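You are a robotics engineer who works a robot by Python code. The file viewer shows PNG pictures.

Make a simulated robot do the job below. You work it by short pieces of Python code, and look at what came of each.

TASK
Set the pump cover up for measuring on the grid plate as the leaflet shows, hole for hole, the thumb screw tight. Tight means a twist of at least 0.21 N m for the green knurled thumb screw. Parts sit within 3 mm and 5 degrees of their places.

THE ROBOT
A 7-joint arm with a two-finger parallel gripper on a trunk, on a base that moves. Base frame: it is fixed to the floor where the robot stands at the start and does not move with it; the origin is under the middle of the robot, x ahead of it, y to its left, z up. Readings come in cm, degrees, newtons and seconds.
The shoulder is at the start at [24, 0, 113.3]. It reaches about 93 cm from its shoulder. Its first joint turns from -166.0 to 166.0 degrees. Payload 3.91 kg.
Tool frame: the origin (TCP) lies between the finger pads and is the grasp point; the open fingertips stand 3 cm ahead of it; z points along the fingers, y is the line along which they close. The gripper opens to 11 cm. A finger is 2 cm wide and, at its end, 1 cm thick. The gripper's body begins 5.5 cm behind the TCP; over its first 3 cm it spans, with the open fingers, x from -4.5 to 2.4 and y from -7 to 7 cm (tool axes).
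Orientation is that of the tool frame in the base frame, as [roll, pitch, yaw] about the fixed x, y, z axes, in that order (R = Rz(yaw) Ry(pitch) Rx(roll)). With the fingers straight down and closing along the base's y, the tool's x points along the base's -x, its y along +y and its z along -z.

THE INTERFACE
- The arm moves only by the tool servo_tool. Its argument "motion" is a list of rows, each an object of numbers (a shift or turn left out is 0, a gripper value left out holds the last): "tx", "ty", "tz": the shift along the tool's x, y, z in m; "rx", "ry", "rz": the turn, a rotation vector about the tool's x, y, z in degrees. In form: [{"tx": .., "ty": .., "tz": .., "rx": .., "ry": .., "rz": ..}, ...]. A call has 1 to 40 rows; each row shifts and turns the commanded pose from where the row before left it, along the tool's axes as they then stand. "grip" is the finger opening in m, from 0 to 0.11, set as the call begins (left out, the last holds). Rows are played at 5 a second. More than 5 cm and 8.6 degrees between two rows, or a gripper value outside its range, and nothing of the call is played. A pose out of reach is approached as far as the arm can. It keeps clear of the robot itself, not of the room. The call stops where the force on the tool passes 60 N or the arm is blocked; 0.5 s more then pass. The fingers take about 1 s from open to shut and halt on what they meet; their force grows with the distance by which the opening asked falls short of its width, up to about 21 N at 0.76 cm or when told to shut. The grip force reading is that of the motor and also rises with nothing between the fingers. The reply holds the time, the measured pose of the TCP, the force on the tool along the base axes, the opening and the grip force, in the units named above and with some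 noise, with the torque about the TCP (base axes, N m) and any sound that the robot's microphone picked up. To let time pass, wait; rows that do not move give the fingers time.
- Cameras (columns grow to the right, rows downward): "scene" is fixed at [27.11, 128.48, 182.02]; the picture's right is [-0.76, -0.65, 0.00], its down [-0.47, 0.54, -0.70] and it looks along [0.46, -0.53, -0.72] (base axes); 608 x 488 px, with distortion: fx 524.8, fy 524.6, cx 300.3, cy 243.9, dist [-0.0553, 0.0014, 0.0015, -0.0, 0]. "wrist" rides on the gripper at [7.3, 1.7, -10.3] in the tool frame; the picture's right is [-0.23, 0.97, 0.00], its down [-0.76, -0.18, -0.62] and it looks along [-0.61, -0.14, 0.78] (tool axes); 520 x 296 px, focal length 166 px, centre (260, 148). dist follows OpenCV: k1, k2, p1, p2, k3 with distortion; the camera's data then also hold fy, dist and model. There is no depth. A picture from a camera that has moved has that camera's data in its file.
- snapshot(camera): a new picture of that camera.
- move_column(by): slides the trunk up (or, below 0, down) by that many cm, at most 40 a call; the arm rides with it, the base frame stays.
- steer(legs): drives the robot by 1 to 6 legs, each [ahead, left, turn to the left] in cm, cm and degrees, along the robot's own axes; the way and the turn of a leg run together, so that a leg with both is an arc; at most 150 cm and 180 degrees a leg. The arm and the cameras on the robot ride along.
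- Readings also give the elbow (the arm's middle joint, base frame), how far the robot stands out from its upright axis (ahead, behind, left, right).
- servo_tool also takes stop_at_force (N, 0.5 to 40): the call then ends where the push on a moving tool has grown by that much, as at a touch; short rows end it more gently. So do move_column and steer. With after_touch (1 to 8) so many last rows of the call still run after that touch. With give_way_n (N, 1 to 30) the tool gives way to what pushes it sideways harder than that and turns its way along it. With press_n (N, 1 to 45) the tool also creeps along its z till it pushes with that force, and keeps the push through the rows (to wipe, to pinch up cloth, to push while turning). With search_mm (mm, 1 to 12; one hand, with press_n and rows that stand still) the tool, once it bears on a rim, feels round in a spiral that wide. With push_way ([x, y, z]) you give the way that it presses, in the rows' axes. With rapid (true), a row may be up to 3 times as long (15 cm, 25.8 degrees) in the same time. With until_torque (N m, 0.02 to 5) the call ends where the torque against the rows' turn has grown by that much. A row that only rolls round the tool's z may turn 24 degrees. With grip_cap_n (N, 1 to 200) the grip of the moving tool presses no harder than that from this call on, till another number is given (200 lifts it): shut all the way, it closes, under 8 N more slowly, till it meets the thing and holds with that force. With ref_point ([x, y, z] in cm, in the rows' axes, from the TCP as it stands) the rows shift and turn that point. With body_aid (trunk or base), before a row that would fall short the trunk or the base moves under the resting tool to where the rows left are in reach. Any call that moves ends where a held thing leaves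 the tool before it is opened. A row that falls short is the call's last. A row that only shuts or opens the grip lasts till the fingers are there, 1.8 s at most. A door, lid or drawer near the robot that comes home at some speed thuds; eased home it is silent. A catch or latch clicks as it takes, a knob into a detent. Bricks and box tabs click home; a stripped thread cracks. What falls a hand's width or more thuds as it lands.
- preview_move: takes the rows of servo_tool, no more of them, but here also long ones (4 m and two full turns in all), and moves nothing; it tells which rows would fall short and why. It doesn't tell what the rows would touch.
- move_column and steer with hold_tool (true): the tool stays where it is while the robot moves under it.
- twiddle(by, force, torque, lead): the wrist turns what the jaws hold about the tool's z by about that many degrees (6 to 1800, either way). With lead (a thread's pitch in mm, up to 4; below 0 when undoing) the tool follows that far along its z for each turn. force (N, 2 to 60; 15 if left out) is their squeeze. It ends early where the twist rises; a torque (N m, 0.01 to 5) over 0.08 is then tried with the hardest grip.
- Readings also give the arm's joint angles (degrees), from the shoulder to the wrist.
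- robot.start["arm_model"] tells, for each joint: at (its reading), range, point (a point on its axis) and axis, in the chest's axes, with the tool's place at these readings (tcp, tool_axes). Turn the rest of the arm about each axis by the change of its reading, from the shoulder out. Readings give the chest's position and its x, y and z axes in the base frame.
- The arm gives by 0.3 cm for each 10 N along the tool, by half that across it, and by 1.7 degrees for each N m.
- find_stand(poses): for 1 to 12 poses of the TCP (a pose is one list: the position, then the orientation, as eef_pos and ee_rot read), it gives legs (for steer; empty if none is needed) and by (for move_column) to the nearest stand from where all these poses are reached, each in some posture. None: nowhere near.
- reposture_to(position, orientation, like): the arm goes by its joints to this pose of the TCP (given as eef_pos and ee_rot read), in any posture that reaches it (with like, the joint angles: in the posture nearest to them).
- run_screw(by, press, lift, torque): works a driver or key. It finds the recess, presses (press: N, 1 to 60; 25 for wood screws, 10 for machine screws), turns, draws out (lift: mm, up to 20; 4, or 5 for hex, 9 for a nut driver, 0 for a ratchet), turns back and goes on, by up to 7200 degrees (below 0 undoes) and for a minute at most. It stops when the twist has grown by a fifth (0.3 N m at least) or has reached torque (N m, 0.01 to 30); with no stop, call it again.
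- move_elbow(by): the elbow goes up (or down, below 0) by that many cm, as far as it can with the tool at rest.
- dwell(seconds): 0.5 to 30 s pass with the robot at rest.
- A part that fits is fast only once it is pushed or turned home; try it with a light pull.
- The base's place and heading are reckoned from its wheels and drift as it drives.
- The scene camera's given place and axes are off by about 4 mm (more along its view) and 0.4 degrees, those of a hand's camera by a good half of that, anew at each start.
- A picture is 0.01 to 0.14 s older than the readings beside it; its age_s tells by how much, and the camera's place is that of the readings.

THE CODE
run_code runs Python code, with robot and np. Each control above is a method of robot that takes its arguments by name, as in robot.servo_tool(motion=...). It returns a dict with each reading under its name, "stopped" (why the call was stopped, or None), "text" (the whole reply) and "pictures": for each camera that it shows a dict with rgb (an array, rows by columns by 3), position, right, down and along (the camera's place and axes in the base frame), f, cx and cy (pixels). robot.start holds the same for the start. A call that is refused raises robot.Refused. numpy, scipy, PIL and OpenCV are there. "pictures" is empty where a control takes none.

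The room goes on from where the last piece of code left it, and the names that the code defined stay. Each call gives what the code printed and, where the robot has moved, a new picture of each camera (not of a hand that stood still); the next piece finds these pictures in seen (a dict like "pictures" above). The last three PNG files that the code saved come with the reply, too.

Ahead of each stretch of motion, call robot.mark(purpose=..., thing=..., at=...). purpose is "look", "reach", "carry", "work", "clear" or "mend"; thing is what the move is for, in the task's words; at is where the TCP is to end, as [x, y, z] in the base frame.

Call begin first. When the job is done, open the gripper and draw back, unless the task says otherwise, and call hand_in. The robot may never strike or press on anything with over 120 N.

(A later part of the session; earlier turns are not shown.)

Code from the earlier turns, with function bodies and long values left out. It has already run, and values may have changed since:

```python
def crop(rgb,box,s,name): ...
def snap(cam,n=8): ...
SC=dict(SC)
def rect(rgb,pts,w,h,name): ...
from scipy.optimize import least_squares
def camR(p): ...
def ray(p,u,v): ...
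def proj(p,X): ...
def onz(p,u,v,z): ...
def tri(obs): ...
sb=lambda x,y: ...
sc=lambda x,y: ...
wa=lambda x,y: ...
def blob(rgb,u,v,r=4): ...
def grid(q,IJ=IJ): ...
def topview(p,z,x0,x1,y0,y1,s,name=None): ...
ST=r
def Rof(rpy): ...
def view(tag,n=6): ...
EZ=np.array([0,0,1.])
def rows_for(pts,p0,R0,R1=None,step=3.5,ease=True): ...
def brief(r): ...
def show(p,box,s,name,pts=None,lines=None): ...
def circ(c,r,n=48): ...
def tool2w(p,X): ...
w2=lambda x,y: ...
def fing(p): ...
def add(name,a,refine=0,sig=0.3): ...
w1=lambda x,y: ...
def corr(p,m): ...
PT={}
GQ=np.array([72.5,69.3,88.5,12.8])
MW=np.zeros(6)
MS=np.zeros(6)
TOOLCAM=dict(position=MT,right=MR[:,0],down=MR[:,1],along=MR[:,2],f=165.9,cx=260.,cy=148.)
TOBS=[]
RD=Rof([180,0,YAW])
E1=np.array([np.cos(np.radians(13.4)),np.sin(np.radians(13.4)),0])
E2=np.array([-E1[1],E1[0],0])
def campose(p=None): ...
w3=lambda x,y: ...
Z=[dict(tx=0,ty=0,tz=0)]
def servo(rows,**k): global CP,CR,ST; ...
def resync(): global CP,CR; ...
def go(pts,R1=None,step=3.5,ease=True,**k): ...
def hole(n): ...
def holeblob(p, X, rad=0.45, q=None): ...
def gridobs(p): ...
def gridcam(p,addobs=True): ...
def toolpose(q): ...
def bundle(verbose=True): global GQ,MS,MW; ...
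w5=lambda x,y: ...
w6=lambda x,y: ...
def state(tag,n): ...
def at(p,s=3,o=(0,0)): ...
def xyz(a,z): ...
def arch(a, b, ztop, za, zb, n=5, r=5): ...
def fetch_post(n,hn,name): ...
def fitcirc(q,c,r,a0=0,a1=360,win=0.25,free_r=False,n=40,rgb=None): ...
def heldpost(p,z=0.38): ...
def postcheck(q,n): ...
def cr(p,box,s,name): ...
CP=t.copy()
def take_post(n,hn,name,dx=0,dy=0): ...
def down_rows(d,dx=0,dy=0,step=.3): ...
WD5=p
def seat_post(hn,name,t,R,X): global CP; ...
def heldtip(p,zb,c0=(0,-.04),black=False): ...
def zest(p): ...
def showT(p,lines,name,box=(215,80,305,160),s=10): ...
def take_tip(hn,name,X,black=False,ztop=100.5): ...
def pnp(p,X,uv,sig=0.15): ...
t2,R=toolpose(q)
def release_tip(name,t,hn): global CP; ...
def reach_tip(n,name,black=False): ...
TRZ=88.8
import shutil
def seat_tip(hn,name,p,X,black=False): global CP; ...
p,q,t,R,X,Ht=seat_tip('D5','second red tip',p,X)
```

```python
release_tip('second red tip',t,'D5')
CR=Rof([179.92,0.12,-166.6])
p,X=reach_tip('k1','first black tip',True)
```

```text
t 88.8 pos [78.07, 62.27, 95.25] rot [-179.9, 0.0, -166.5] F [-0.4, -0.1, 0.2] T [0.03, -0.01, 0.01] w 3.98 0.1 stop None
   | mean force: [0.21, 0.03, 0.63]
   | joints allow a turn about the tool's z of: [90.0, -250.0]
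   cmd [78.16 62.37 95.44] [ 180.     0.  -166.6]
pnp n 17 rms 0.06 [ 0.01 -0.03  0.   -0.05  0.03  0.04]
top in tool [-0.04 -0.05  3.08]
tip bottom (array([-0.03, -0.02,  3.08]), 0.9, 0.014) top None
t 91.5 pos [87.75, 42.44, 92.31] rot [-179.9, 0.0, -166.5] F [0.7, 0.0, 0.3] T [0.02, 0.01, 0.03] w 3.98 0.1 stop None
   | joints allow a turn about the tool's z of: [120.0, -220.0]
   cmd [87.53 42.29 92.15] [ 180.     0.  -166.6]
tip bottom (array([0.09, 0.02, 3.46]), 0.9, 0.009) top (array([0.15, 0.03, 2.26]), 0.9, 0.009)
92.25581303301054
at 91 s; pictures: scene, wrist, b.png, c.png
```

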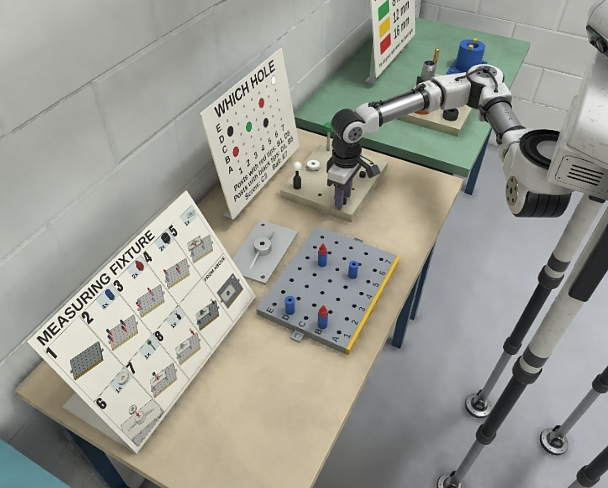

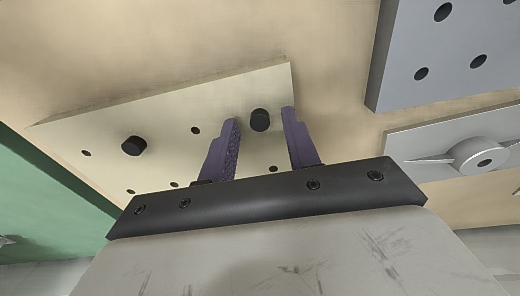

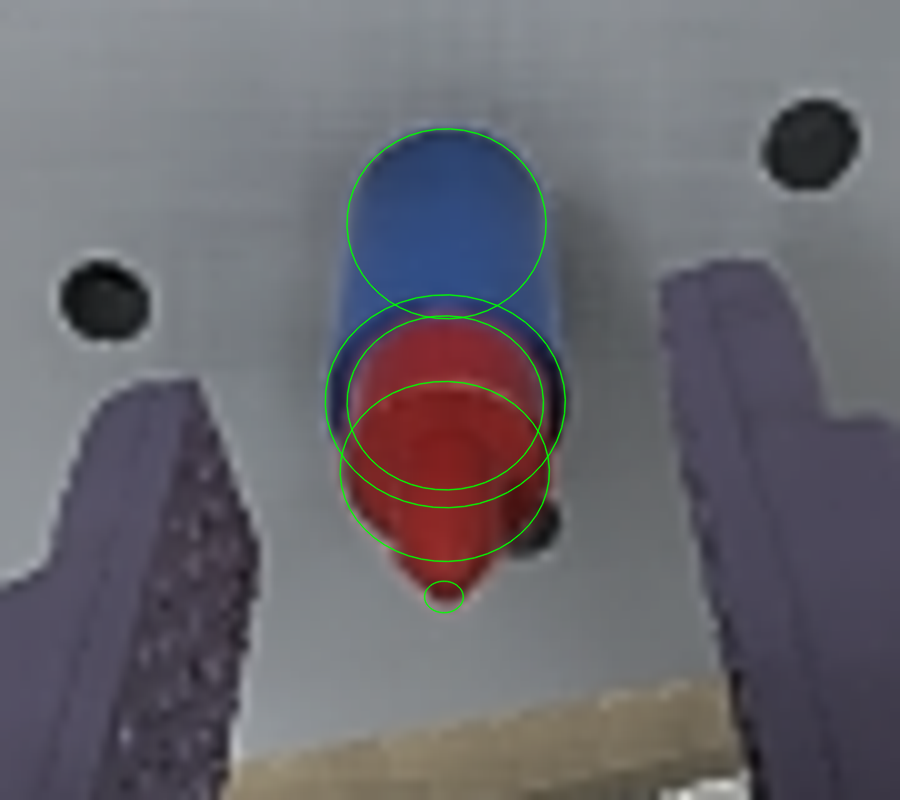

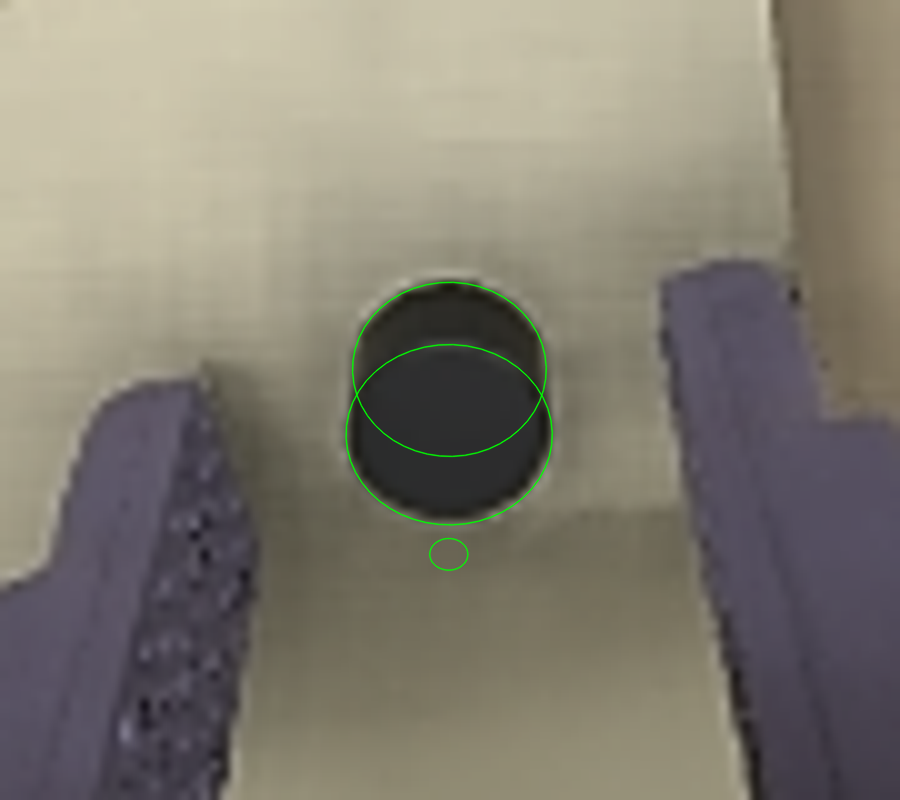

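```python
def take_tip(hn,name,X,black=False,ztop=100.5):
    h=hole(hn); zb=3.3
    servo([dict(tx=X[0]/100,ty=(X[1]+.04)/100,tz=(X[2]-zb)/100)]+Z*3,grip=0.0)
    if ST['grip_force']<19: servo(Z,grip=0.0)
    p=view('gripped '+name); X0=heldtip(p,zb,black=black)
    assert 1.55<ST['grip_width']<1.9
    robot.mark(purpose='carry',thing=name+' to the post in '+hn,at=list(map(float,xyz(h,95.5))))
    go(arch(CP,xyz(h,97.8),ztop,96.5,99),RD,step=4.5)
    p=view('above '+hn); q=gridcam(p,False); t,R=toolpose(q); print('tcp',t,'top in tool',R.inv().apply(h+4*EZ-t)); X=heldtip(p,zb,black=black)
    Ht=R.inv().apply(h+4*EZ-t)
    showT(p,[circ(X0,.9),circ(X0-1.2*EZ,.9),circ(Ht,1.1),circ(Ht,.42)],'b.png'); return p,q,t,R,X0
p,q,t,R,X=take_tip('D1','first black tip',X,True,101.5)
```

```text
t 92.4 pos [87.55, 42.32, 92.18] rot [-179.9, 0.0, -166.5] F [0.4, -0.2, 1.5] T [0.01, -0.01, -0.01] w 1.67 21.0 stop None
   | mean force: [0.11, 0.23, 0.47]
   | joints allow a turn about the tool's z of: [120.0, -220.0]
   cmd [87.42 42.33 91.99] [ 180.     0.  -166.6]
tip bottom (array([-0.01, -0.04,  3.3 ]), 0.9, 0.01) top (array([ 0.07, -0.03,  2.1 ]), 0.9, 0.009)
t 95.9 pos [74.4, 78.15, 97.88] rot [-179.9, 0.0, -166.5] F [0.4, 0.3, -0.2] T [0.01, -0.01, -0.01] w 1.67 21.1 stop None
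   | joints allow a turn about the tool's z of: [90.0, -260.0]
   cmd [74.41 77.89 97.8 ] [-180.     0.  -166.6]
pnp n 20 rms 0.06 [-0.06  0.04  0.02 -0.    0.02  0.02]
tcp [74.51 78.03 97.84] top in tool [ 0.11 -0.1   5.61]
tip bottom (array([ 0.  , -0.03,  3.3 ]), 0.9, 0.016) top (array([ 0.07, -0.02,  2.1 ]), 0.9, 0.016)
at 96 s; pictures: scene, wrist, b.png
```

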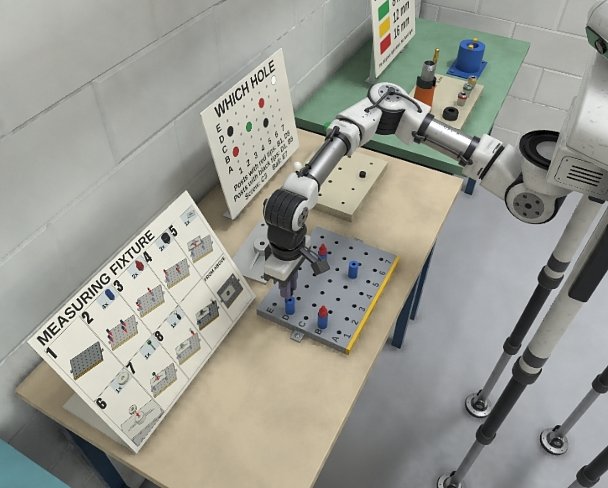

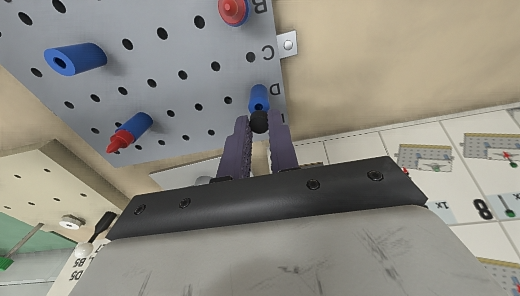

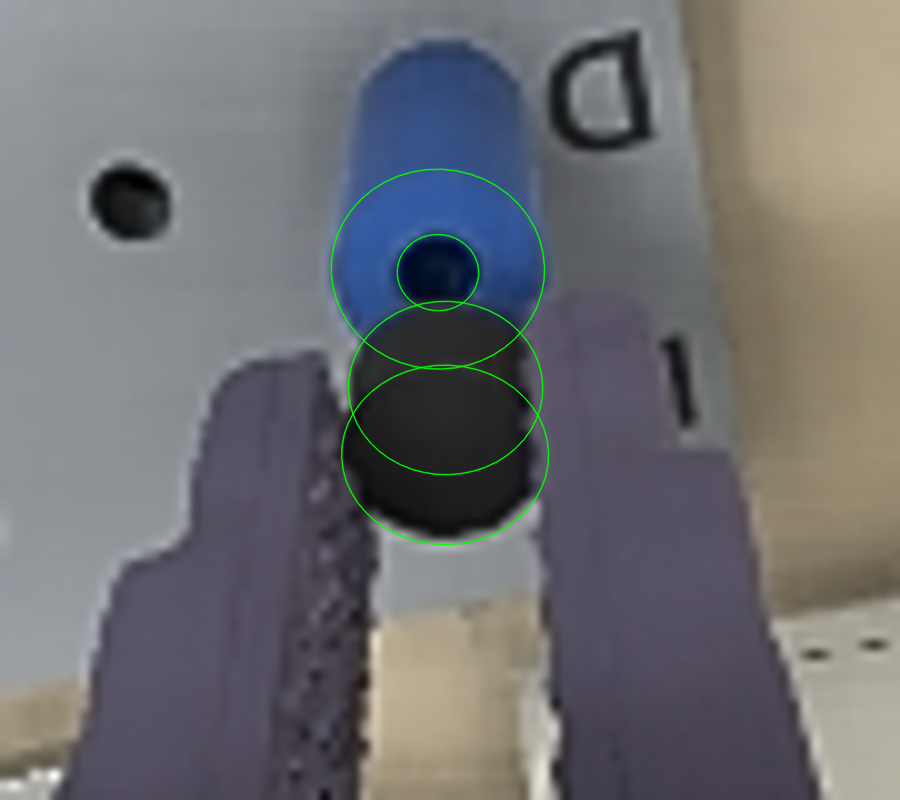

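```python
X=np.array([.02,-.04,3.3])
p,q,t,R,X,Ht=seat_tip('D1','first black tip',p,X,True)
assert abs(Ht[2]-3.3)<.17 and ST['wrist_force'][2]>4
release_tip('first black tip',t,'D1')
CR=Rof([-179.92,0,-166.52])
p,X=reach_tip('k2','second black tip',True)
```

```text
pnp n 20 rms 0.06 [-0.06  0.04  0.02 -0.    0.02  0.02]
err [ 0.09 -0.06  2.31]
t 98.8 pos [74.47, 77.85, 95.59] rot [179.9, 0.2, -166.6] F [0.5, 0.9, 9.7] T [-0.02, 0.02, 0.01] w 1.67 21.1 stop None
   | mean force: [0.11, 0.9, 10.68]
   | joints allow a turn about the tool's z of: [90.0, -260.0]
   cmd [74.43 77.95 95.  ] [-180.     0.  -166.6]
pnp n 17 rms 0.07 [-0.12 -0.01  0.03 -0.06  0.1   0.06]
tcp [74.42 77.9  95.57] top in tool [ 0.   -0.01  3.35]
tip bottom (array([ 0.01, -0.04,  3.3 ]), 0.9, 0.019) top (array([0.04, 0.01, 2.1 ]), 0.9, 0.017)
t 99.5 pos [74.39, 77.89, 95.54] rot [-179.9, -0.4, -166.7] F [-1.0, -0.4, -0.1] T [-0.03, 0.0, 0.0] w 3.98 0.1 stop None
   | mean force: [0.1, -0.36, -0.07]
   | joints allow a turn about the tool's z of: [90.0, -260.0]
   cmd [74.43 77.95 95.47] [-180.     0.  -166.6]
pnp n 16 rms 0.06 [-0.02  0.15 -0.06 -0.01  0.04 -0.02]
top in tool [-0.01  0.01  3.23]
tip bottom (array([-0.03, -0.03,  3.23]), 0.9, 0.014) top None
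t 103.8 pos [90.27, 29.76, 92.46] rot [-179.9, -0.4, -166.7] F [0.6, -0.7, -0.3] T [-0.02, 0.04, 0.0] w 3.98 0.0 stop None
   | joints allow a turn about the tool's z of: [140.0, -200.0]
   cmd [90.49 29.66 92.15] [ 180.     0.  -166.6]
tip bottom (array([-0.35, -0.  ,  3.54]), 0.9, 0.01) top (array([-0.32,  0.  ,  2.34]), 0.9, 0.009)
92.33627269506941
at 104 s; pictures: scene, wrist, a.png, b.png, c.png
```

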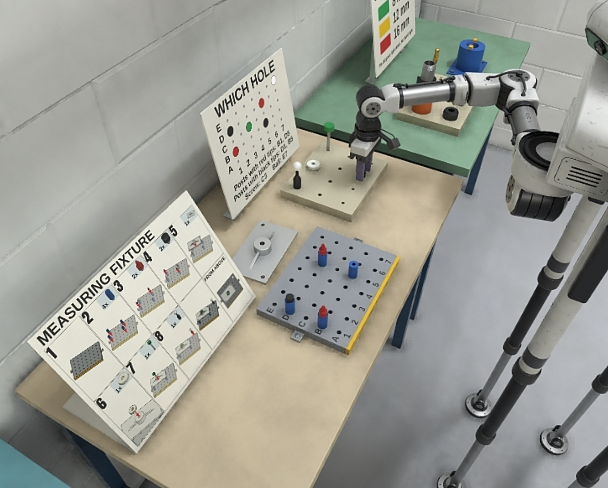

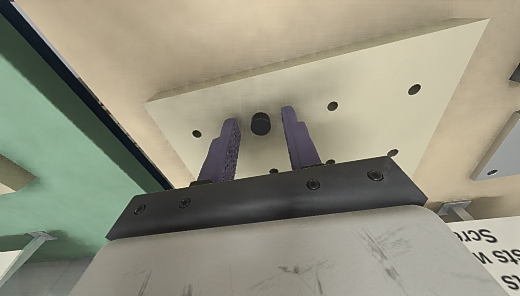

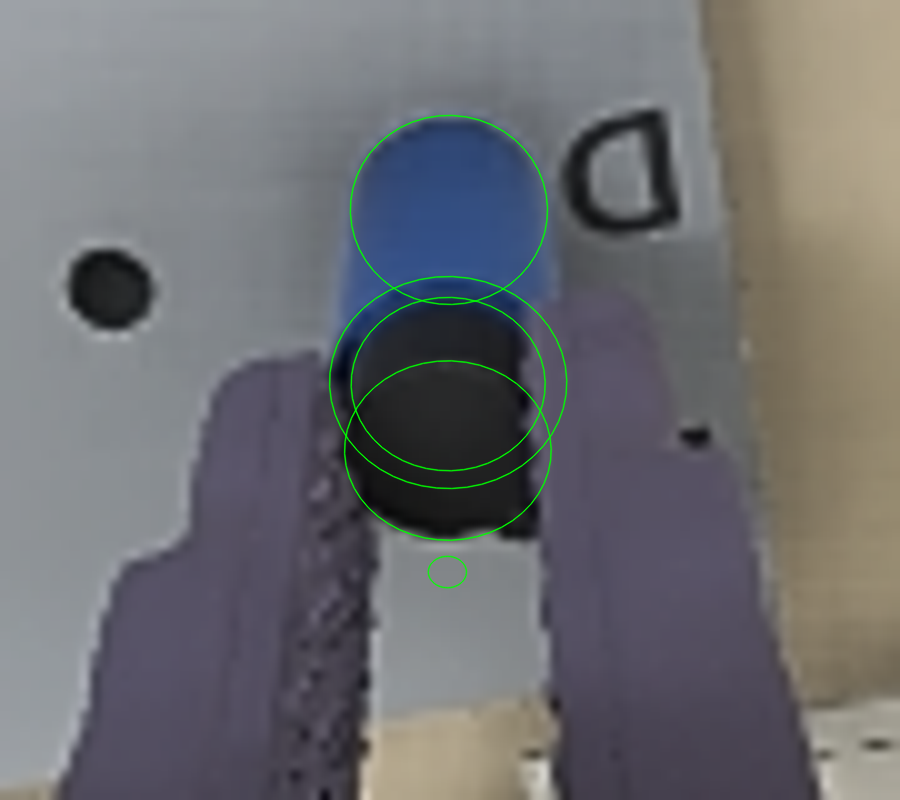

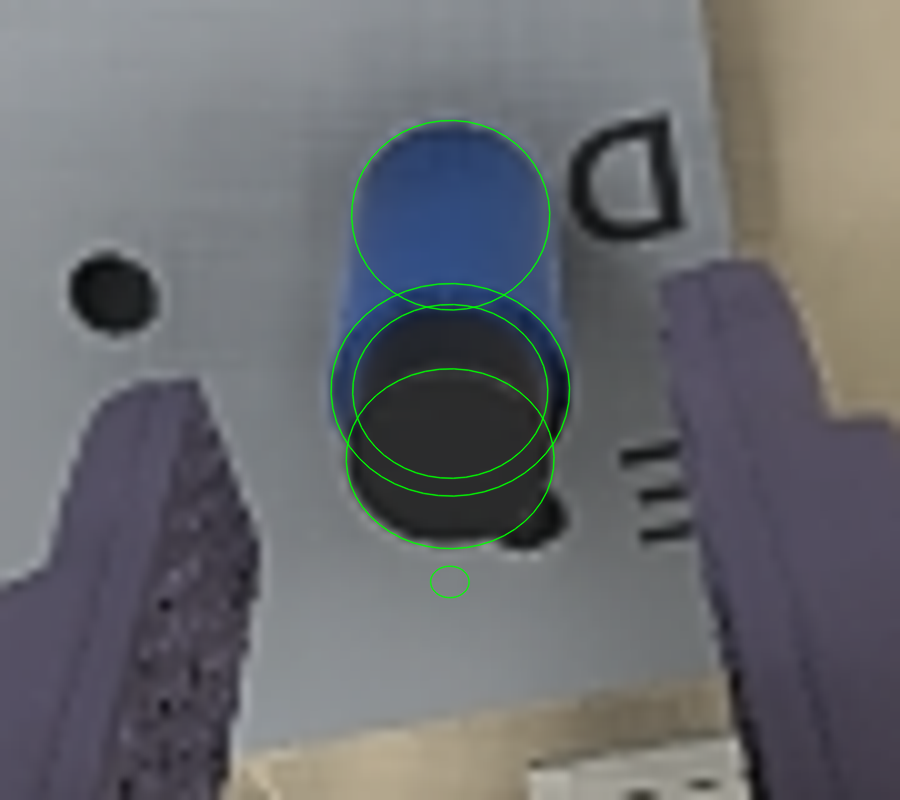

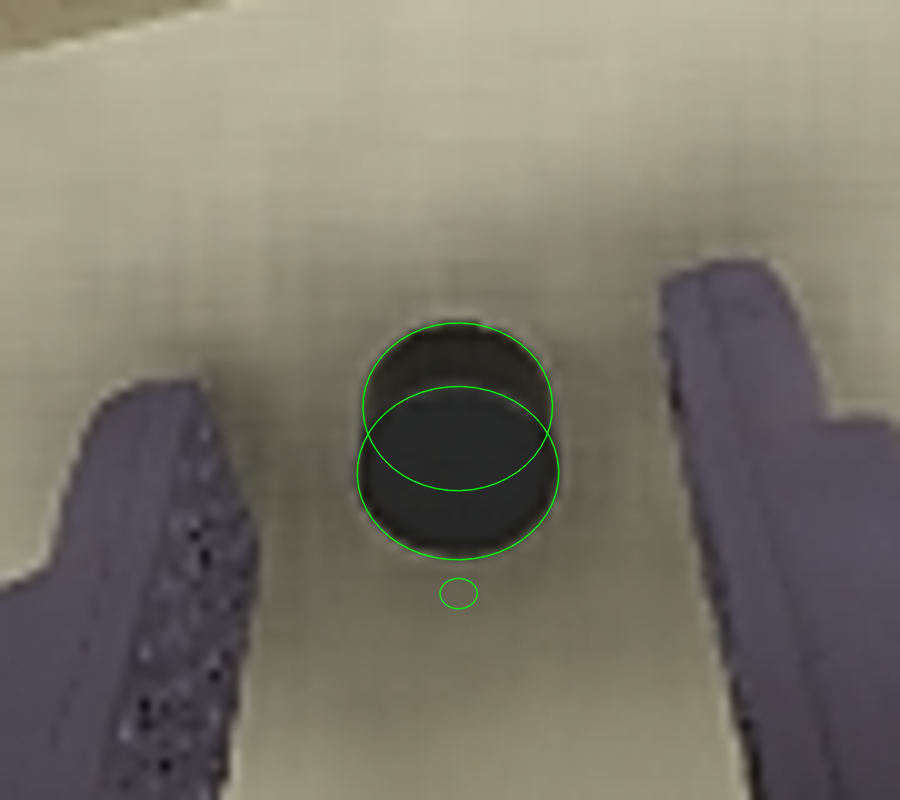

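```python
resync(); CR=Rof(ST['ee_rot'])
def go(pts,R1=None,step=3.5,ease=True,**k):
    global CR
    CR=Rof(ST['ee_rot'])
    return servo(rows_for(pts,CP,CR,R1,step,ease),**k)
p,q,t,R,X=take_tip('B5','second black tip',X,True,100)
X[0]+=.02
assert np.hypot(X[0],X[1]+.04)<.2
p,q,t,R,X,Ht=seat_tip('B5','second black tip',p,X,True)
```

```text
t 104.7 pos [90.62, 29.73, 92.09] rot [-179.9, -0.3, -166.7] F [0.5, 0.3, -0.2] T [0.01, 0.02, 0.03] w 1.69 20.6 stop None
   | mean force: [0.35, 0.19, -0.44]
   | joints allow a turn about the tool's z of: [140.0, -200.0]
   cmd [90.63 29.84 92.19] [-179.9   -0.4 -166.7]
tip bottom (array([ 0.05, -0.05,  3.3 ]), 0.9, 0.009) top (array([ 0.09, -0.05,  2.1 ]), 0.9, 0.01)
t 107.9 pos [70.37, 60.49, 97.71] rot [-179.9, 0.3, -166.6] F [-0.8, -0.3, 0.6] T [-0.03, -0.02, 0.0] w 1.69 21.1 stop None
   | joints allow a turn about the tool's z of: [80.0, -260.0]
   cmd [70.31 60.48 97.8 ] [ 180.     0.  -166.6]
pnp n 22 rms 0.05 [ 0.19 -0.02 -0.09 -0.08  0.03  0.03]
tcp [70.34 60.42 97.58] top in tool [0.05 0.07 5.36]
tip bottom (array([ 0.07, -0.04,  3.3 ]), 0.9, 0.017) top (array([ 0.09, -0.04,  2.1 ]), 0.9, 0.009)
pnp n 22 rms 0.05 [ 0.19 -0.02 -0.09 -0.08  0.03  0.03]
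err [-0.02  0.13  2.06]
t 110.7 pos [70.39, 60.68, 95.42] rot [-179.9, 0.5, -166.6] F [0.9, -0.3, 7.8] T [-0.02, 0.05, 0.04] w 1.69 20.8 stop None
   | mean force: [0.92, -0.72, 7.43]
   | joints allow a turn about the tool's z of: [80.0, -260.0]
   cmd [70.34 60.55 95.  ] [ 180.     0.  -166.6]
pnp n 19 rms 0.06 [-0.02 -0.01  0.02 -0.22 -0.01  0.04]
tcp [70.34 60.54 95.37] top in tool [ 0.07 -0.05  3.15]
tip bottom (array([ 0.05, -0.05,  3.3 ]), 0.9, 0.01) top (array([ 0.09, -0.04,  2.1 ]), 0.9, 0.013)
at 111 s; pictures: scene, wrist, b.png, a.png
```

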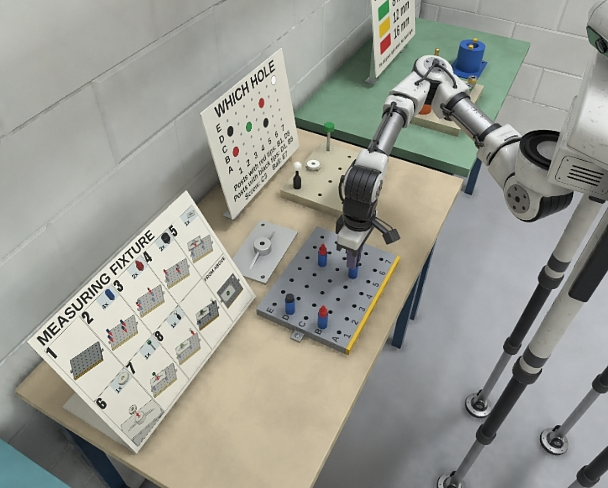

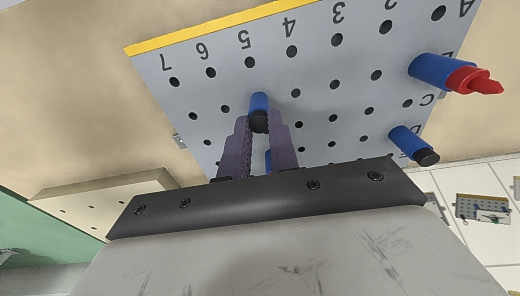

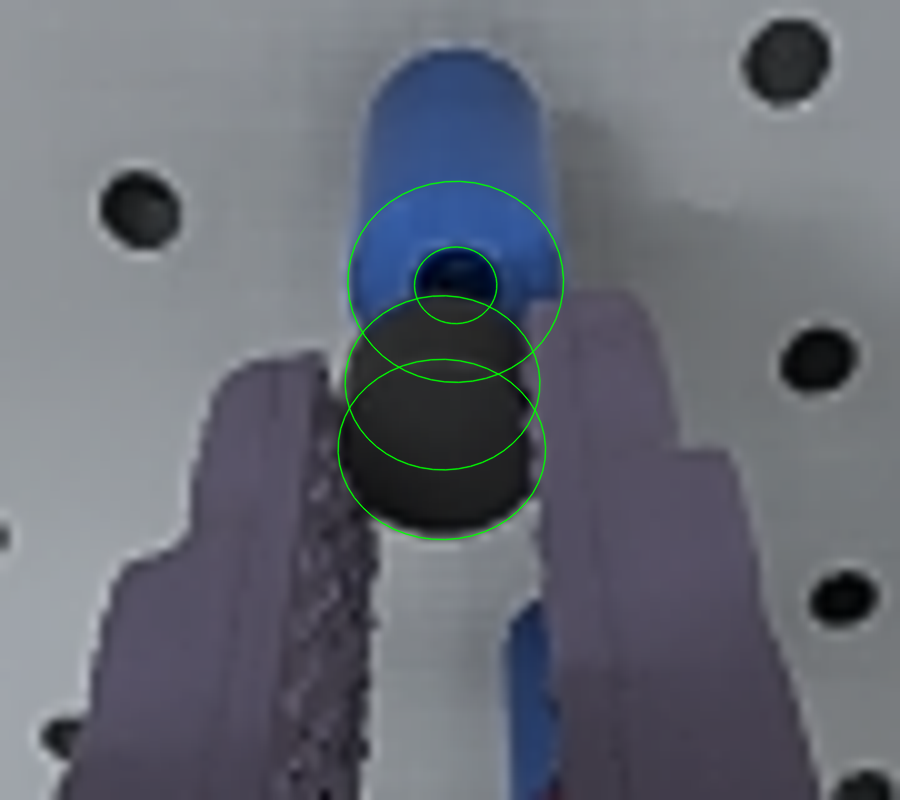

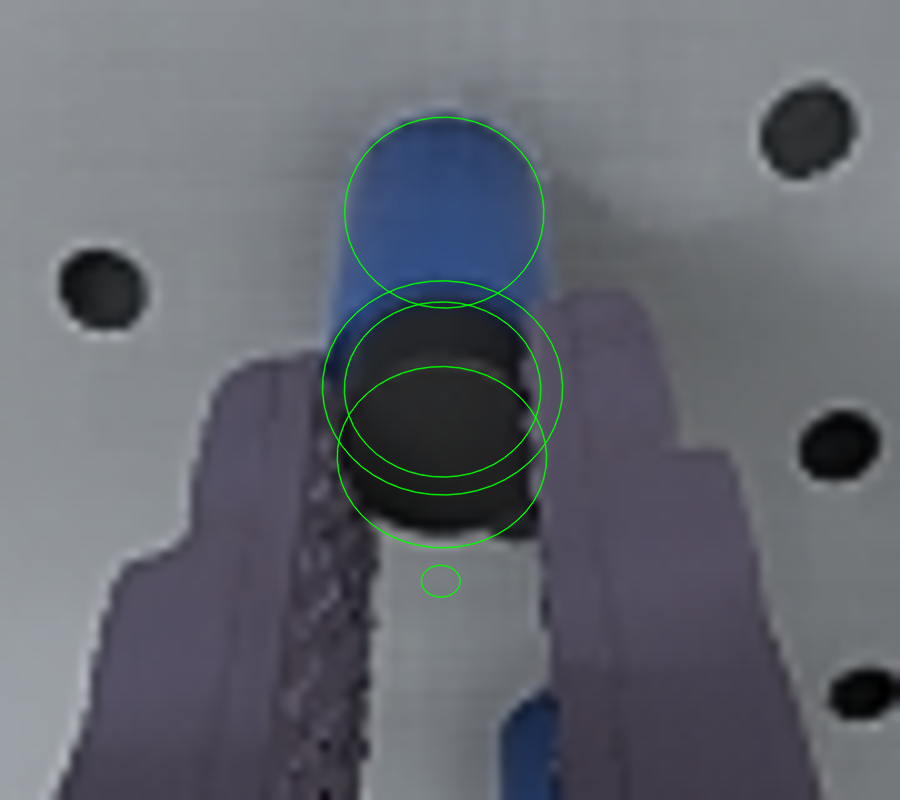

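```python
SQ=corr(SC,MS); EE=np.array([E1,E2,EZ])
print('leaflet corner',EE@onz(SQ,20+1180/5-.5,180+582/5-.5,86.2),'card',EE@onz(SQ,*sb(257,1078)[1:],86.2),EE@onz(SQ,*sb(657,638)[1:],86.2))
release_tip('second black tip',t,'B5')
a=PT['boss']; RC=Rof([180,0,-166.6+59.5])
robot.mark(purpose='reach',thing='pump cover',at=list(map(float,xyz(a,90.1))))
path=arch(CP,xyz(a,94),101,99,97.5)
print(robot.preview_move(motion=rows_for(path,CP,Rof(ST['ee_rot']),RC,4.5))['text'])
go(path,RC,step=4.0,grip=0.07)
p=view('above cover'); Wc=p; show(corr(p,MW),(0,0,520,296),3,'a.png',pts=np.r_[list(PT.values()),grid([*GQ,4])])
```

```text
leaflet corner [100.2   57.25  86.2 ] card [119.15  38.04  86.2 ] [119.06   0.51  86.2 ]
t 111.5 pos [70.41, 60.54, 95.39] rot [-179.9, 0.5, -166.6] F [0.4, 0.3, -0.1] T [-0.03, -0.02, 0.01] w 3.95 0.0 stop None
   | mean force: [0.17, 0.35, 0.5]
   | joints allow a turn about the tool's z of: [80.0, -260.0]
   cmd [70.34 60.55 95.27] [ 180.     0.  -166.6]
pnp n 17 rms 0.07 [-0.03 -0.04 -0.04 -0.19  0.02 -0.05]
top in tool [0.11 0.03 3.06]
tip bottom (array([0.12, 0.06, 3.06]), 0.9, 0.011) top None
every row is in reach
t 114.4 pos [93.09, 67.76, 93.98] rot [179.8, 0.1, -107.1] F [-0.9, 1.0, -0.6] T [0.0, 0.0, -0.02] w 6.98 0.1 stop None
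   | joints allow a turn about the tool's z of: [170.0, -170.0]
   cmd [93.06 67.56 94.  ] [-180.     0.  -107.1]
at 114 s; pictures: scene, wrist, b.png, a.png
```

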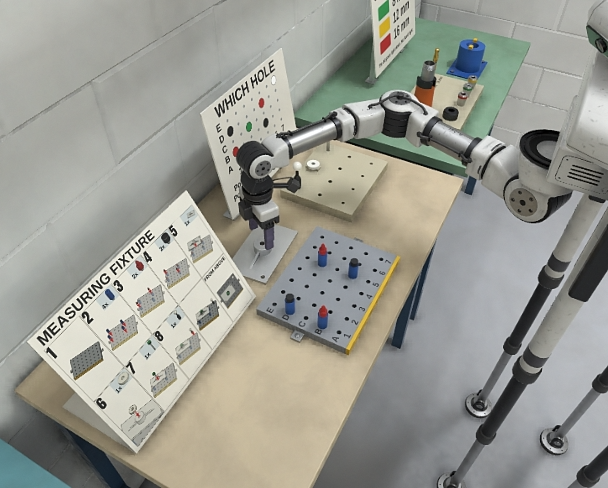

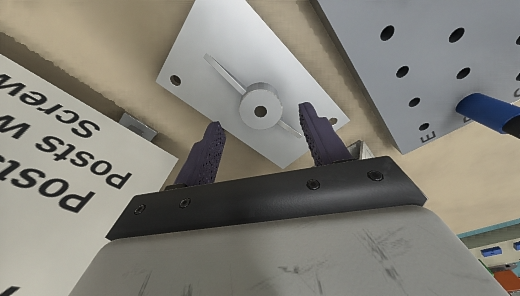

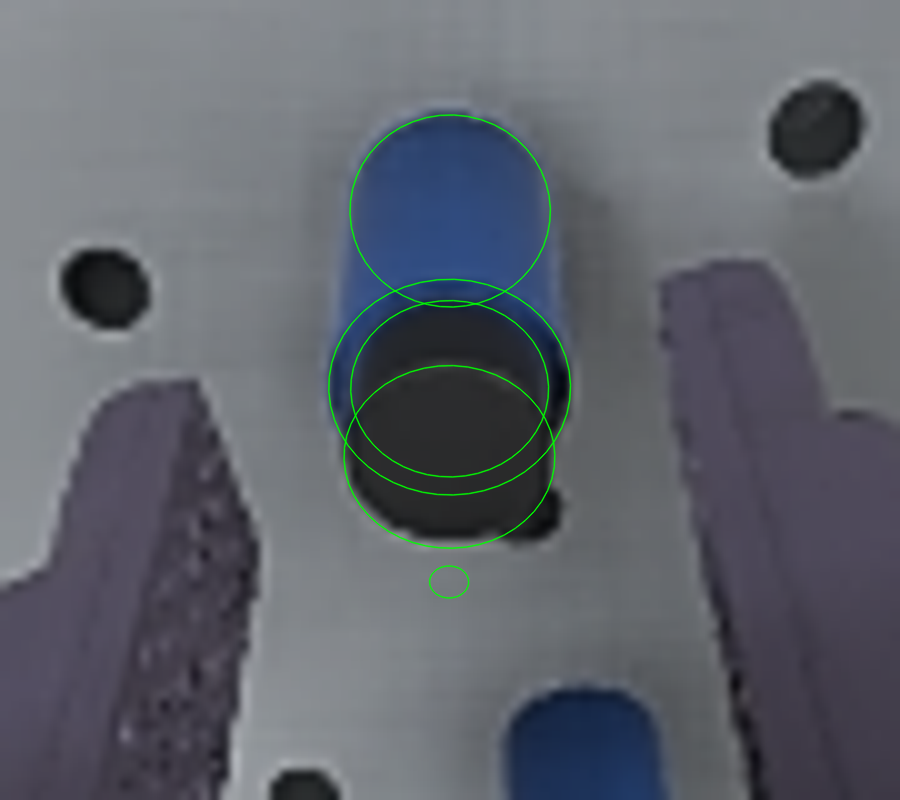

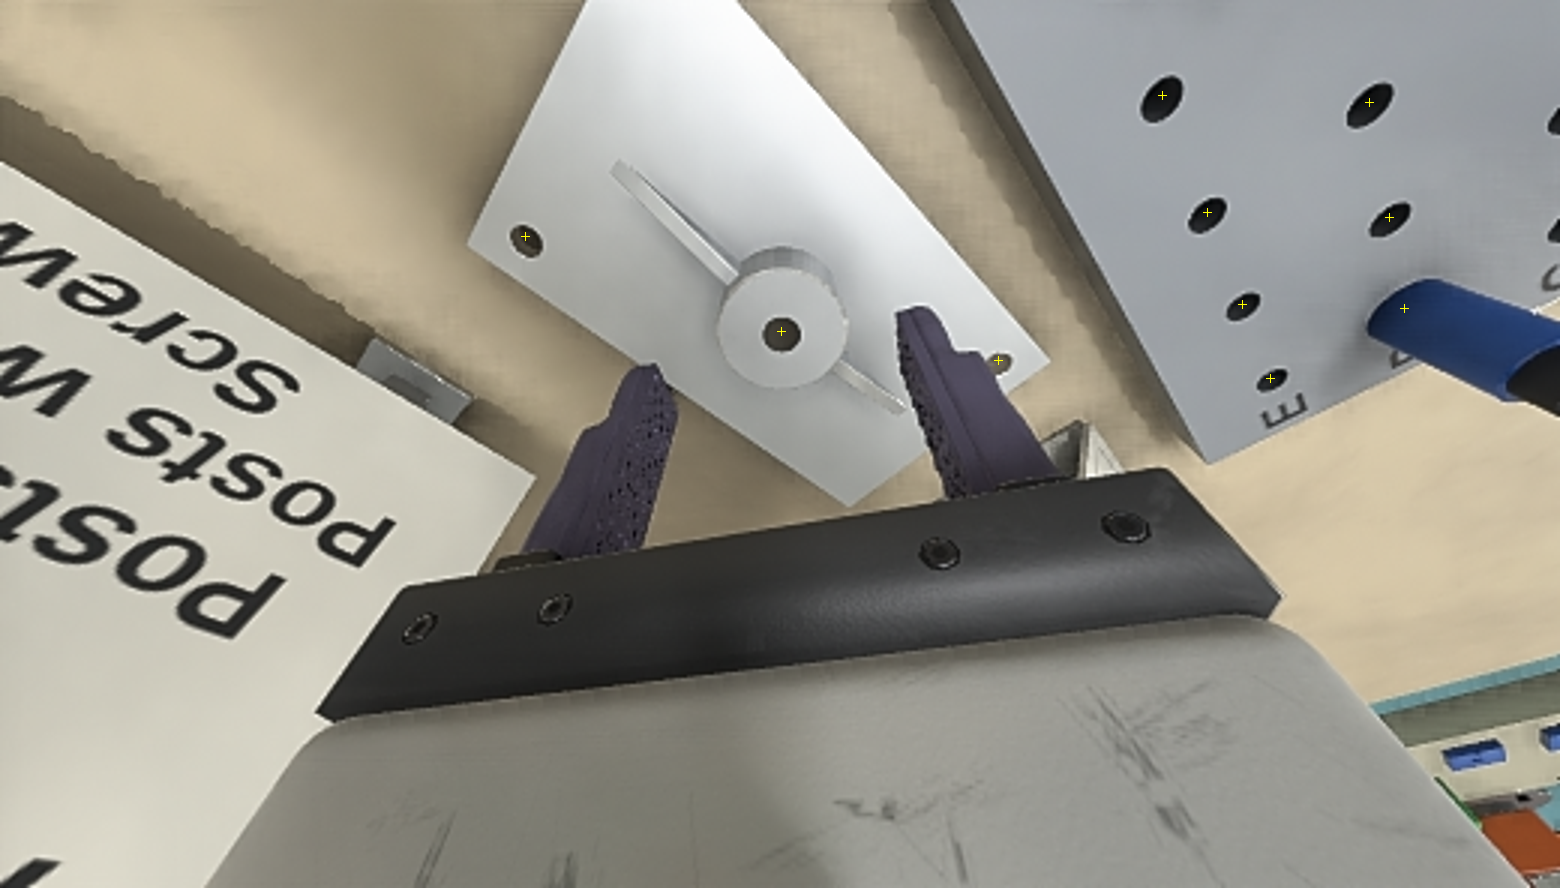

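```python
q=gridcam(Wc); w=at(Wc)
c=fitcirc(q,PT['boss'],.62,free_r=True); c2=fitcirc(q,PT['boss'],2.2,free_r=True); d=fitcirc(q,PT['chD5'],.5,free_r=True); print(c,c2,d)
add('boss',(Wc,*proj(q,c[0])[0]),sig=.15); add('chD5',(Wc,*proj(q,d[0])[0]),sig=.15); add('chB1',w(998,363)); add('chB1',at(WD5)(1020,470))
gridcam(WD5)
bundle(False); T=corr(TOOLCAM,MW)
q=corr(Wc,MW+Wc['d']); t,R=toolpose(q); print(t,R.as_euler('xyz',degrees=True))
for n in('boss','chD5','chB1'): print(n,PT[n],R.inv().apply(PT[n]-t))
v=PT['chD5']-PT['chB1']; u=hole('D5')-hole('B1'); print(np.linalg.norm(v),np.linalg.norm(u),np.degrees(np.arctan2(v[1],v[0])),np.degrees(np.arctan2(u[1],u[0])),(PT['chD5']+PT['chB1'])/2)
for xy in((467,244),(850,507),(1051,361)): print(EE@onz(q,*w(*xy)[1:],86.8))
```

```text
pnp n 6 rms 0.05 [ 0.02 -0.08 -0.04  0.1  -0.18  0.05]
(array([93.07, 67.56, 89.  ]), 0.629, 0.011) (array([93.02, 67.52, 89.  ]), 2.143, 0.017) (array([99.34, 61.15, 86.77]), 0.519, 0.01)
pnp n 18 rms 0.07 [ 0.03 -0.03  0.08 -0.05 -0.04 -0.02]
rms 0.51 grid [72.32 69.27 88.24 13.35] MW [ 0.1  -0.03 -0.   -0.06 -0.05  0.02] MS [ 0.24  0.13 -0.87 -0.37 -0.34 -0.47]
[93.17 67.57 93.9 ] [ 179.76   -0.13 -107.11]
boss [93.02 67.66 89.01] [-0.05  0.15  4.89]
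chD5 [99.29 61.25 86.76] [ 4.23 -7.74  7.12]
chB1 [86.72 74.04 86.76] [-4.3   8.04  7.17]
17.938241901525913 17.888543819998322 -45.502369919120795 -50.088676934900256 [93.   67.64 86.76]
[112.3   35.21  86.8 ]
[110.89  54.15  86.8 ]
[99.95 53.26 86.8 ]
at 114 s; pictures: none, as the robot has not moved
```

```python
Told=corr(TOOLCAM,np.array([-0.01,0.01,0.02,-0.05,-0.01,0.02]))
for z in(.4,3.3):
    uv=proj(Told,[0,-.045,z])[0]; TOBS.append(([0,0,z],uv[0],uv[1],np.array([.2,3.])))
bundle(False); T=corr(TOOLCAM,MW); YC=onz(T,*proj(Told,[0,-.045,2])[0],2); print('old centre in new tool frame',YC)
q=corr(Wc,MW+Wc['d']); t,R=toolpose(q); CP=t.copy()
c=(PT['chD5']+PT['chB1']+2*PT['boss'])/4; print(R.inv().apply(c-t))
go([xyz(c,92.6),xyz(c,90.1)],RC,step=1.8)
p=view('at cover'); z=zest(p); print(z, fitcirc(T,[0,0,z-89.0],.62,rgb=p['rgb'],free_r=True,win=.35))
show(p,(0,0,520,296),3,'a.png')
```

```text
rms 0.51 grid [72.33 69.23 88.26 13.34] MW [ 0.05 -0.02 -0.02 -0.06 -0.06  0.03] MS [ 0.25  0.08 -0.85 -0.37 -0.33 -0.46]
old centre in new tool frame [0.02 0.01 2.  ]
[-0.03  0.1   6.  ]
t 115.3 pos [92.94, 67.6, 90.19] rot [179.8, 0.2, -107.2] F [-1.2, 0.6, -0.3] T [-0.05, -0.01, 0.01] w 6.98 0.0 stop None
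   | joints allow a turn about the tool's z of: [170.0, -170.0]
   cmd [93.02 67.6  90.1 ] [ 180.     0.  -107.1]
90.15380603382387 (array([-0.21, -0.02,  1.15]), 0.634, 0.01)
at 115 s; pictures: scene, wrist, a.png
```

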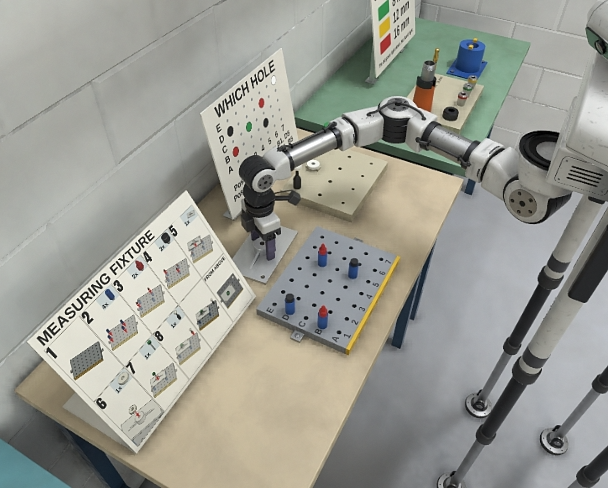

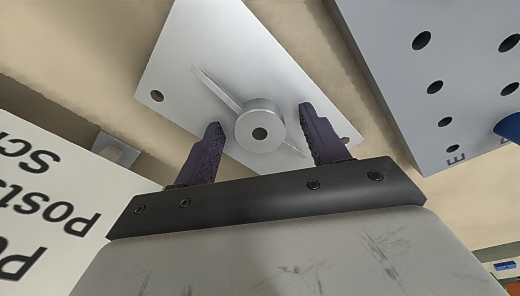

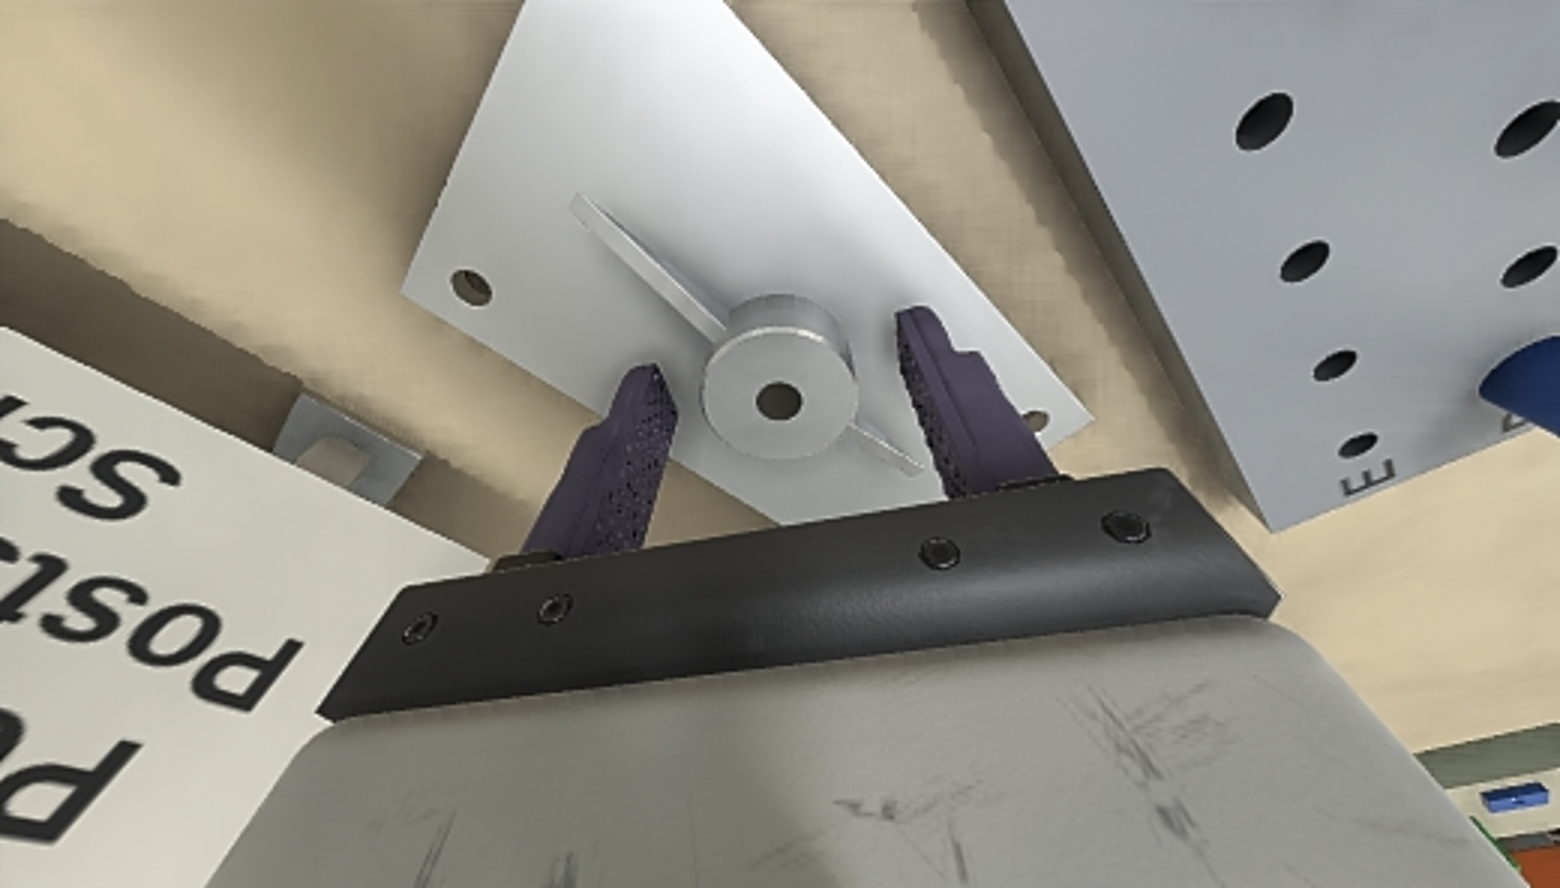

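```python
o,d=ray(SQ,20+835/5-.5,180+50/5-.5); s=(57.25-E2@o)/(E2@d); print('leaflet top',EE@(o+s*d))
servo([dict(tx=-.0018)]+Z*3,grip=0.0)
if ST['grip_force']<19: servo(Z,grip=0.0)
def heldcover(p,zt):
    a=fitcirc(T,[0,0,zt-2.25],.63,rgb=p['rgb'],win=.35); b=fitcirc(T,[4.26,-7.88,zt],.52,rgb=p['rgb'],win=.35); c=fitcirc(T,[-4.26,7.88,zt],.52,rgb=p['rgb'],win=.35)
    print('boss',a,'D5',b,'B1',c); return a[0],b[0],c[0]
p=view('gripped cover'); Wcg=p; ZC=zest(p)-86.77; HC=heldcover(p,ZC)
assert 3.9<ST['grip_width']<4.5
h=hole('C3'); RP=Rof([180,0,-107.1-4.6])
robot.mark(purpose='carry',thing='pump cover onto the posts',at=list(map(float,xyz(h,97.3))))
go([xyz(CP,93)],None,step=1.5)
p=view('lifted cover'); HC=heldcover(p,ZC)
show(p,(0,0,520,296),3,'a.png')
```

```text
leaflet top [114.97  57.25 112.59]
t 116.7 pos [92.93, 67.82, 90.12] rot [179.8, 0.2, -107.2] F [1.0, -0.6, -1.0] T [0.03, -0.05, 0.02] w 4.32 21.0 stop None
   | mean force: [0.07, -0.31, 0.15]
   | joints allow a turn about the tool's z of: [170.0, -170.0]
   cmd [93.07 67.77 90.1 ] [ 180.     0.  -107.1]
boss (array([0.05, 0.02, 1.07]), 0.63, 0.01) D5 (array([ 4.31, -7.9 ,  3.32]), 0.52, 0.012) B1 (array([-4.2 ,  7.9 ,  3.32]), 0.52, 0.01)
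t 117.8 pos [92.97, 67.81, 93.04] rot [179.8, 0.2, -107.2] F [-0.3, -0.4, -5.1] T [0.0, 0.01, 0.0] w 4.32 21.0 stop None
   | joints allow a turn about the tool's z of: [170.0, -170.0]
   cmd [93.07 67.77 93.  ] [ 179.8    0.2 -107.2]
boss (array([0.05, 0.02, 1.07]), 0.63, 0.011) D5 (array([ 4.31, -7.89,  3.32]), 0.52, 0.011) B1 (array([-4.19,  7.9 ,  3.32]), 0.52, 0.012)
at 118 s; pictures: scene, wrist, a.png
```

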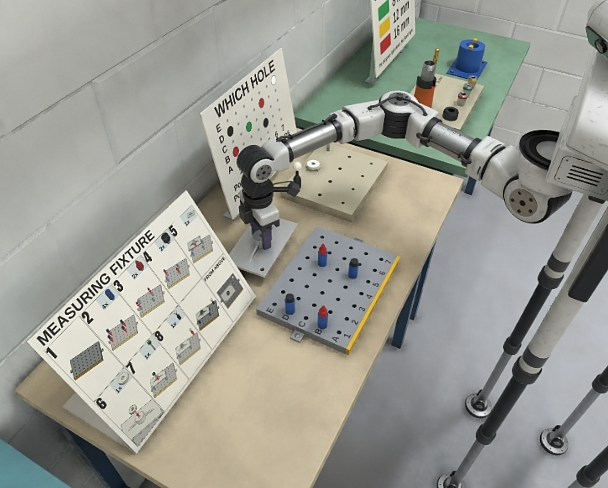

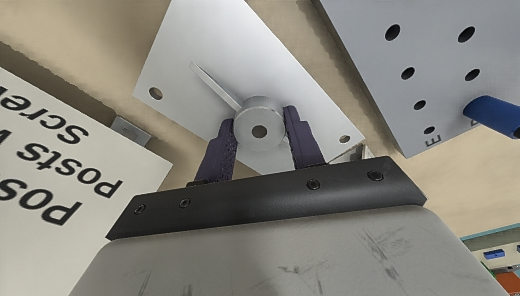

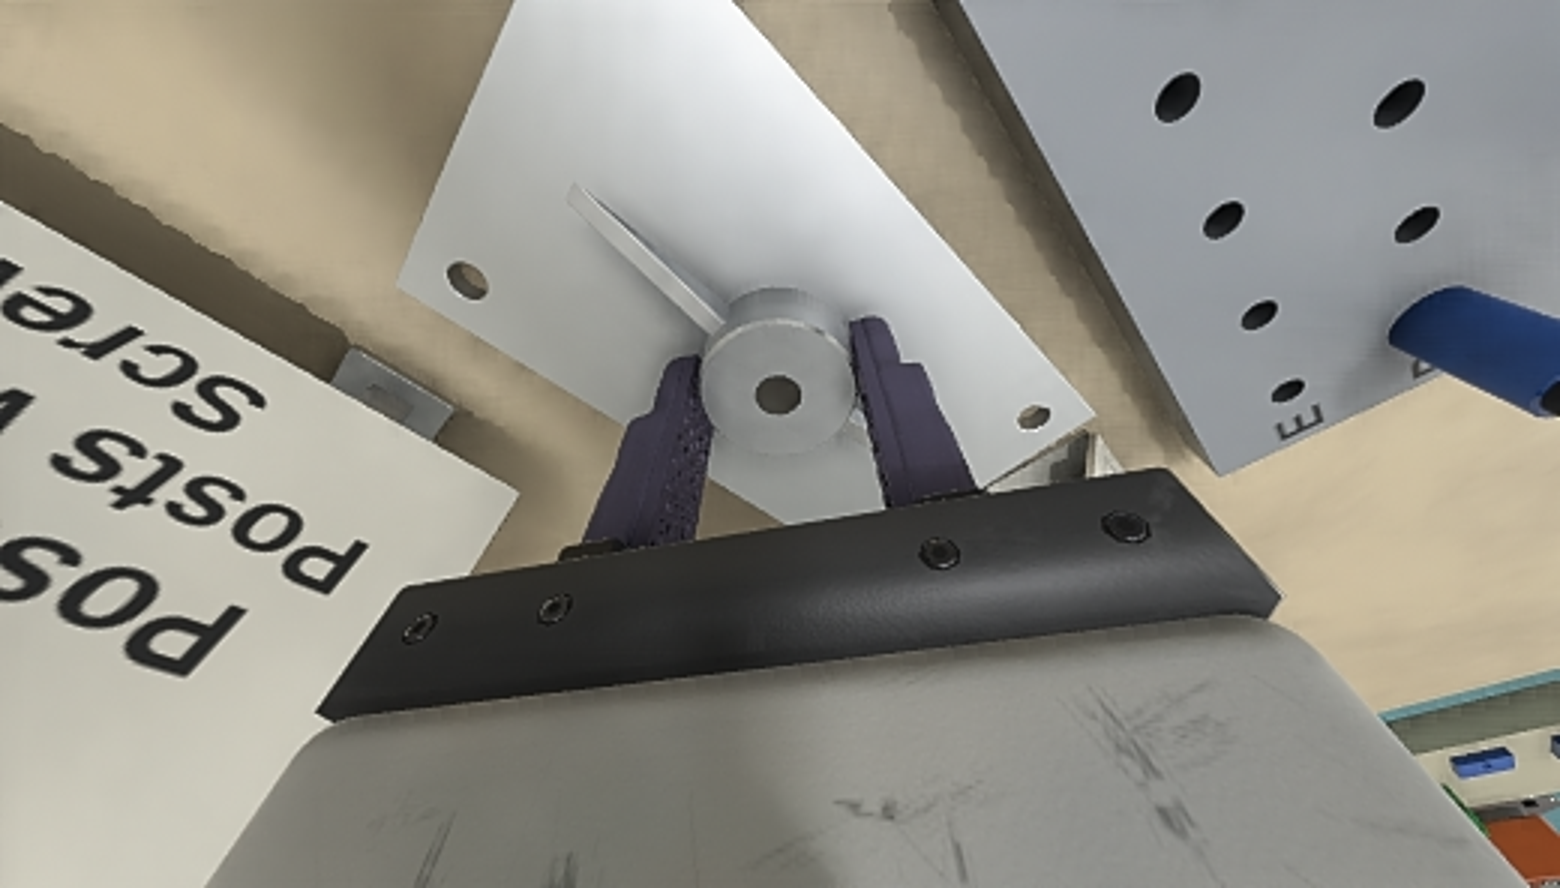

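```python
resync()
def ang(v): return np.degrees(np.arctan2(v[1],v[0]))
u=hole('D5')-hole('B1'); R0=Rof([179.9,0.1,-111.7]); dy=ang(u)-ang(R0.apply(HC[1]-HC[2])); RP=Rof([179.9,0.1,-111.7+dy]); print(dy)
tgt=xyz(h-RP.apply((HC[1]+HC[2])/2),99.9)
go(arch(CP,tgt,101.5,96.5,100.5,r=5),RP,step=3)
p=view('cover above pins'); q=gridcam(p,False); t,R=toolpose(q); HC=heldcover(p,ZC)
print('tcp',t,R.as_euler('xyz',degrees=True))
for n in('D5','B1'): print(n,R.inv().apply(hole(n)+7*EZ-t))
show(q,(0,0,520,296),3,'a.png',pts=np.r_[grid([*GQ,4]),[hole('D5')+7*EZ,hole('B1')+7*EZ]])
show(snap('scene'),(260,220,400,350),8,'c.png')
```

```text
-0.09354251938465552
t 120.8 pos [72.24, 69.23, 100.02] rot [-180.0, -0.6, -111.5] F [0.1, 0.9, -5.8] T [0.02, -0.03, 0.0] w 4.32 21.1 stop None
   | joints allow a turn about the tool's z of: [140.0, -210.0]
   cmd [72.35 69.27 99.9 ] [ 179.9     0.1  -111.79]
pnp n 4 rms 0.02 [ 0.11  0.08 -0.11 -0.02  0.04  0.03]
boss (array([0.05, 0.02, 1.07]), 0.63, 0.011) D5 (array([ 4.31, -7.88,  3.32]), 0.52, 0.012) B1 (array([-4.18,  7.89,  3.32]), 0.52, 0.015)
tcp [72.38 69.22 99.96] [ 179.95   -0.54 -111.47]
D5 [ 4.26 -7.8   4.73]
B1 [-4.31  7.9   4.67]
at 121 s; pictures: scene, wrist, a.png, c.png
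```

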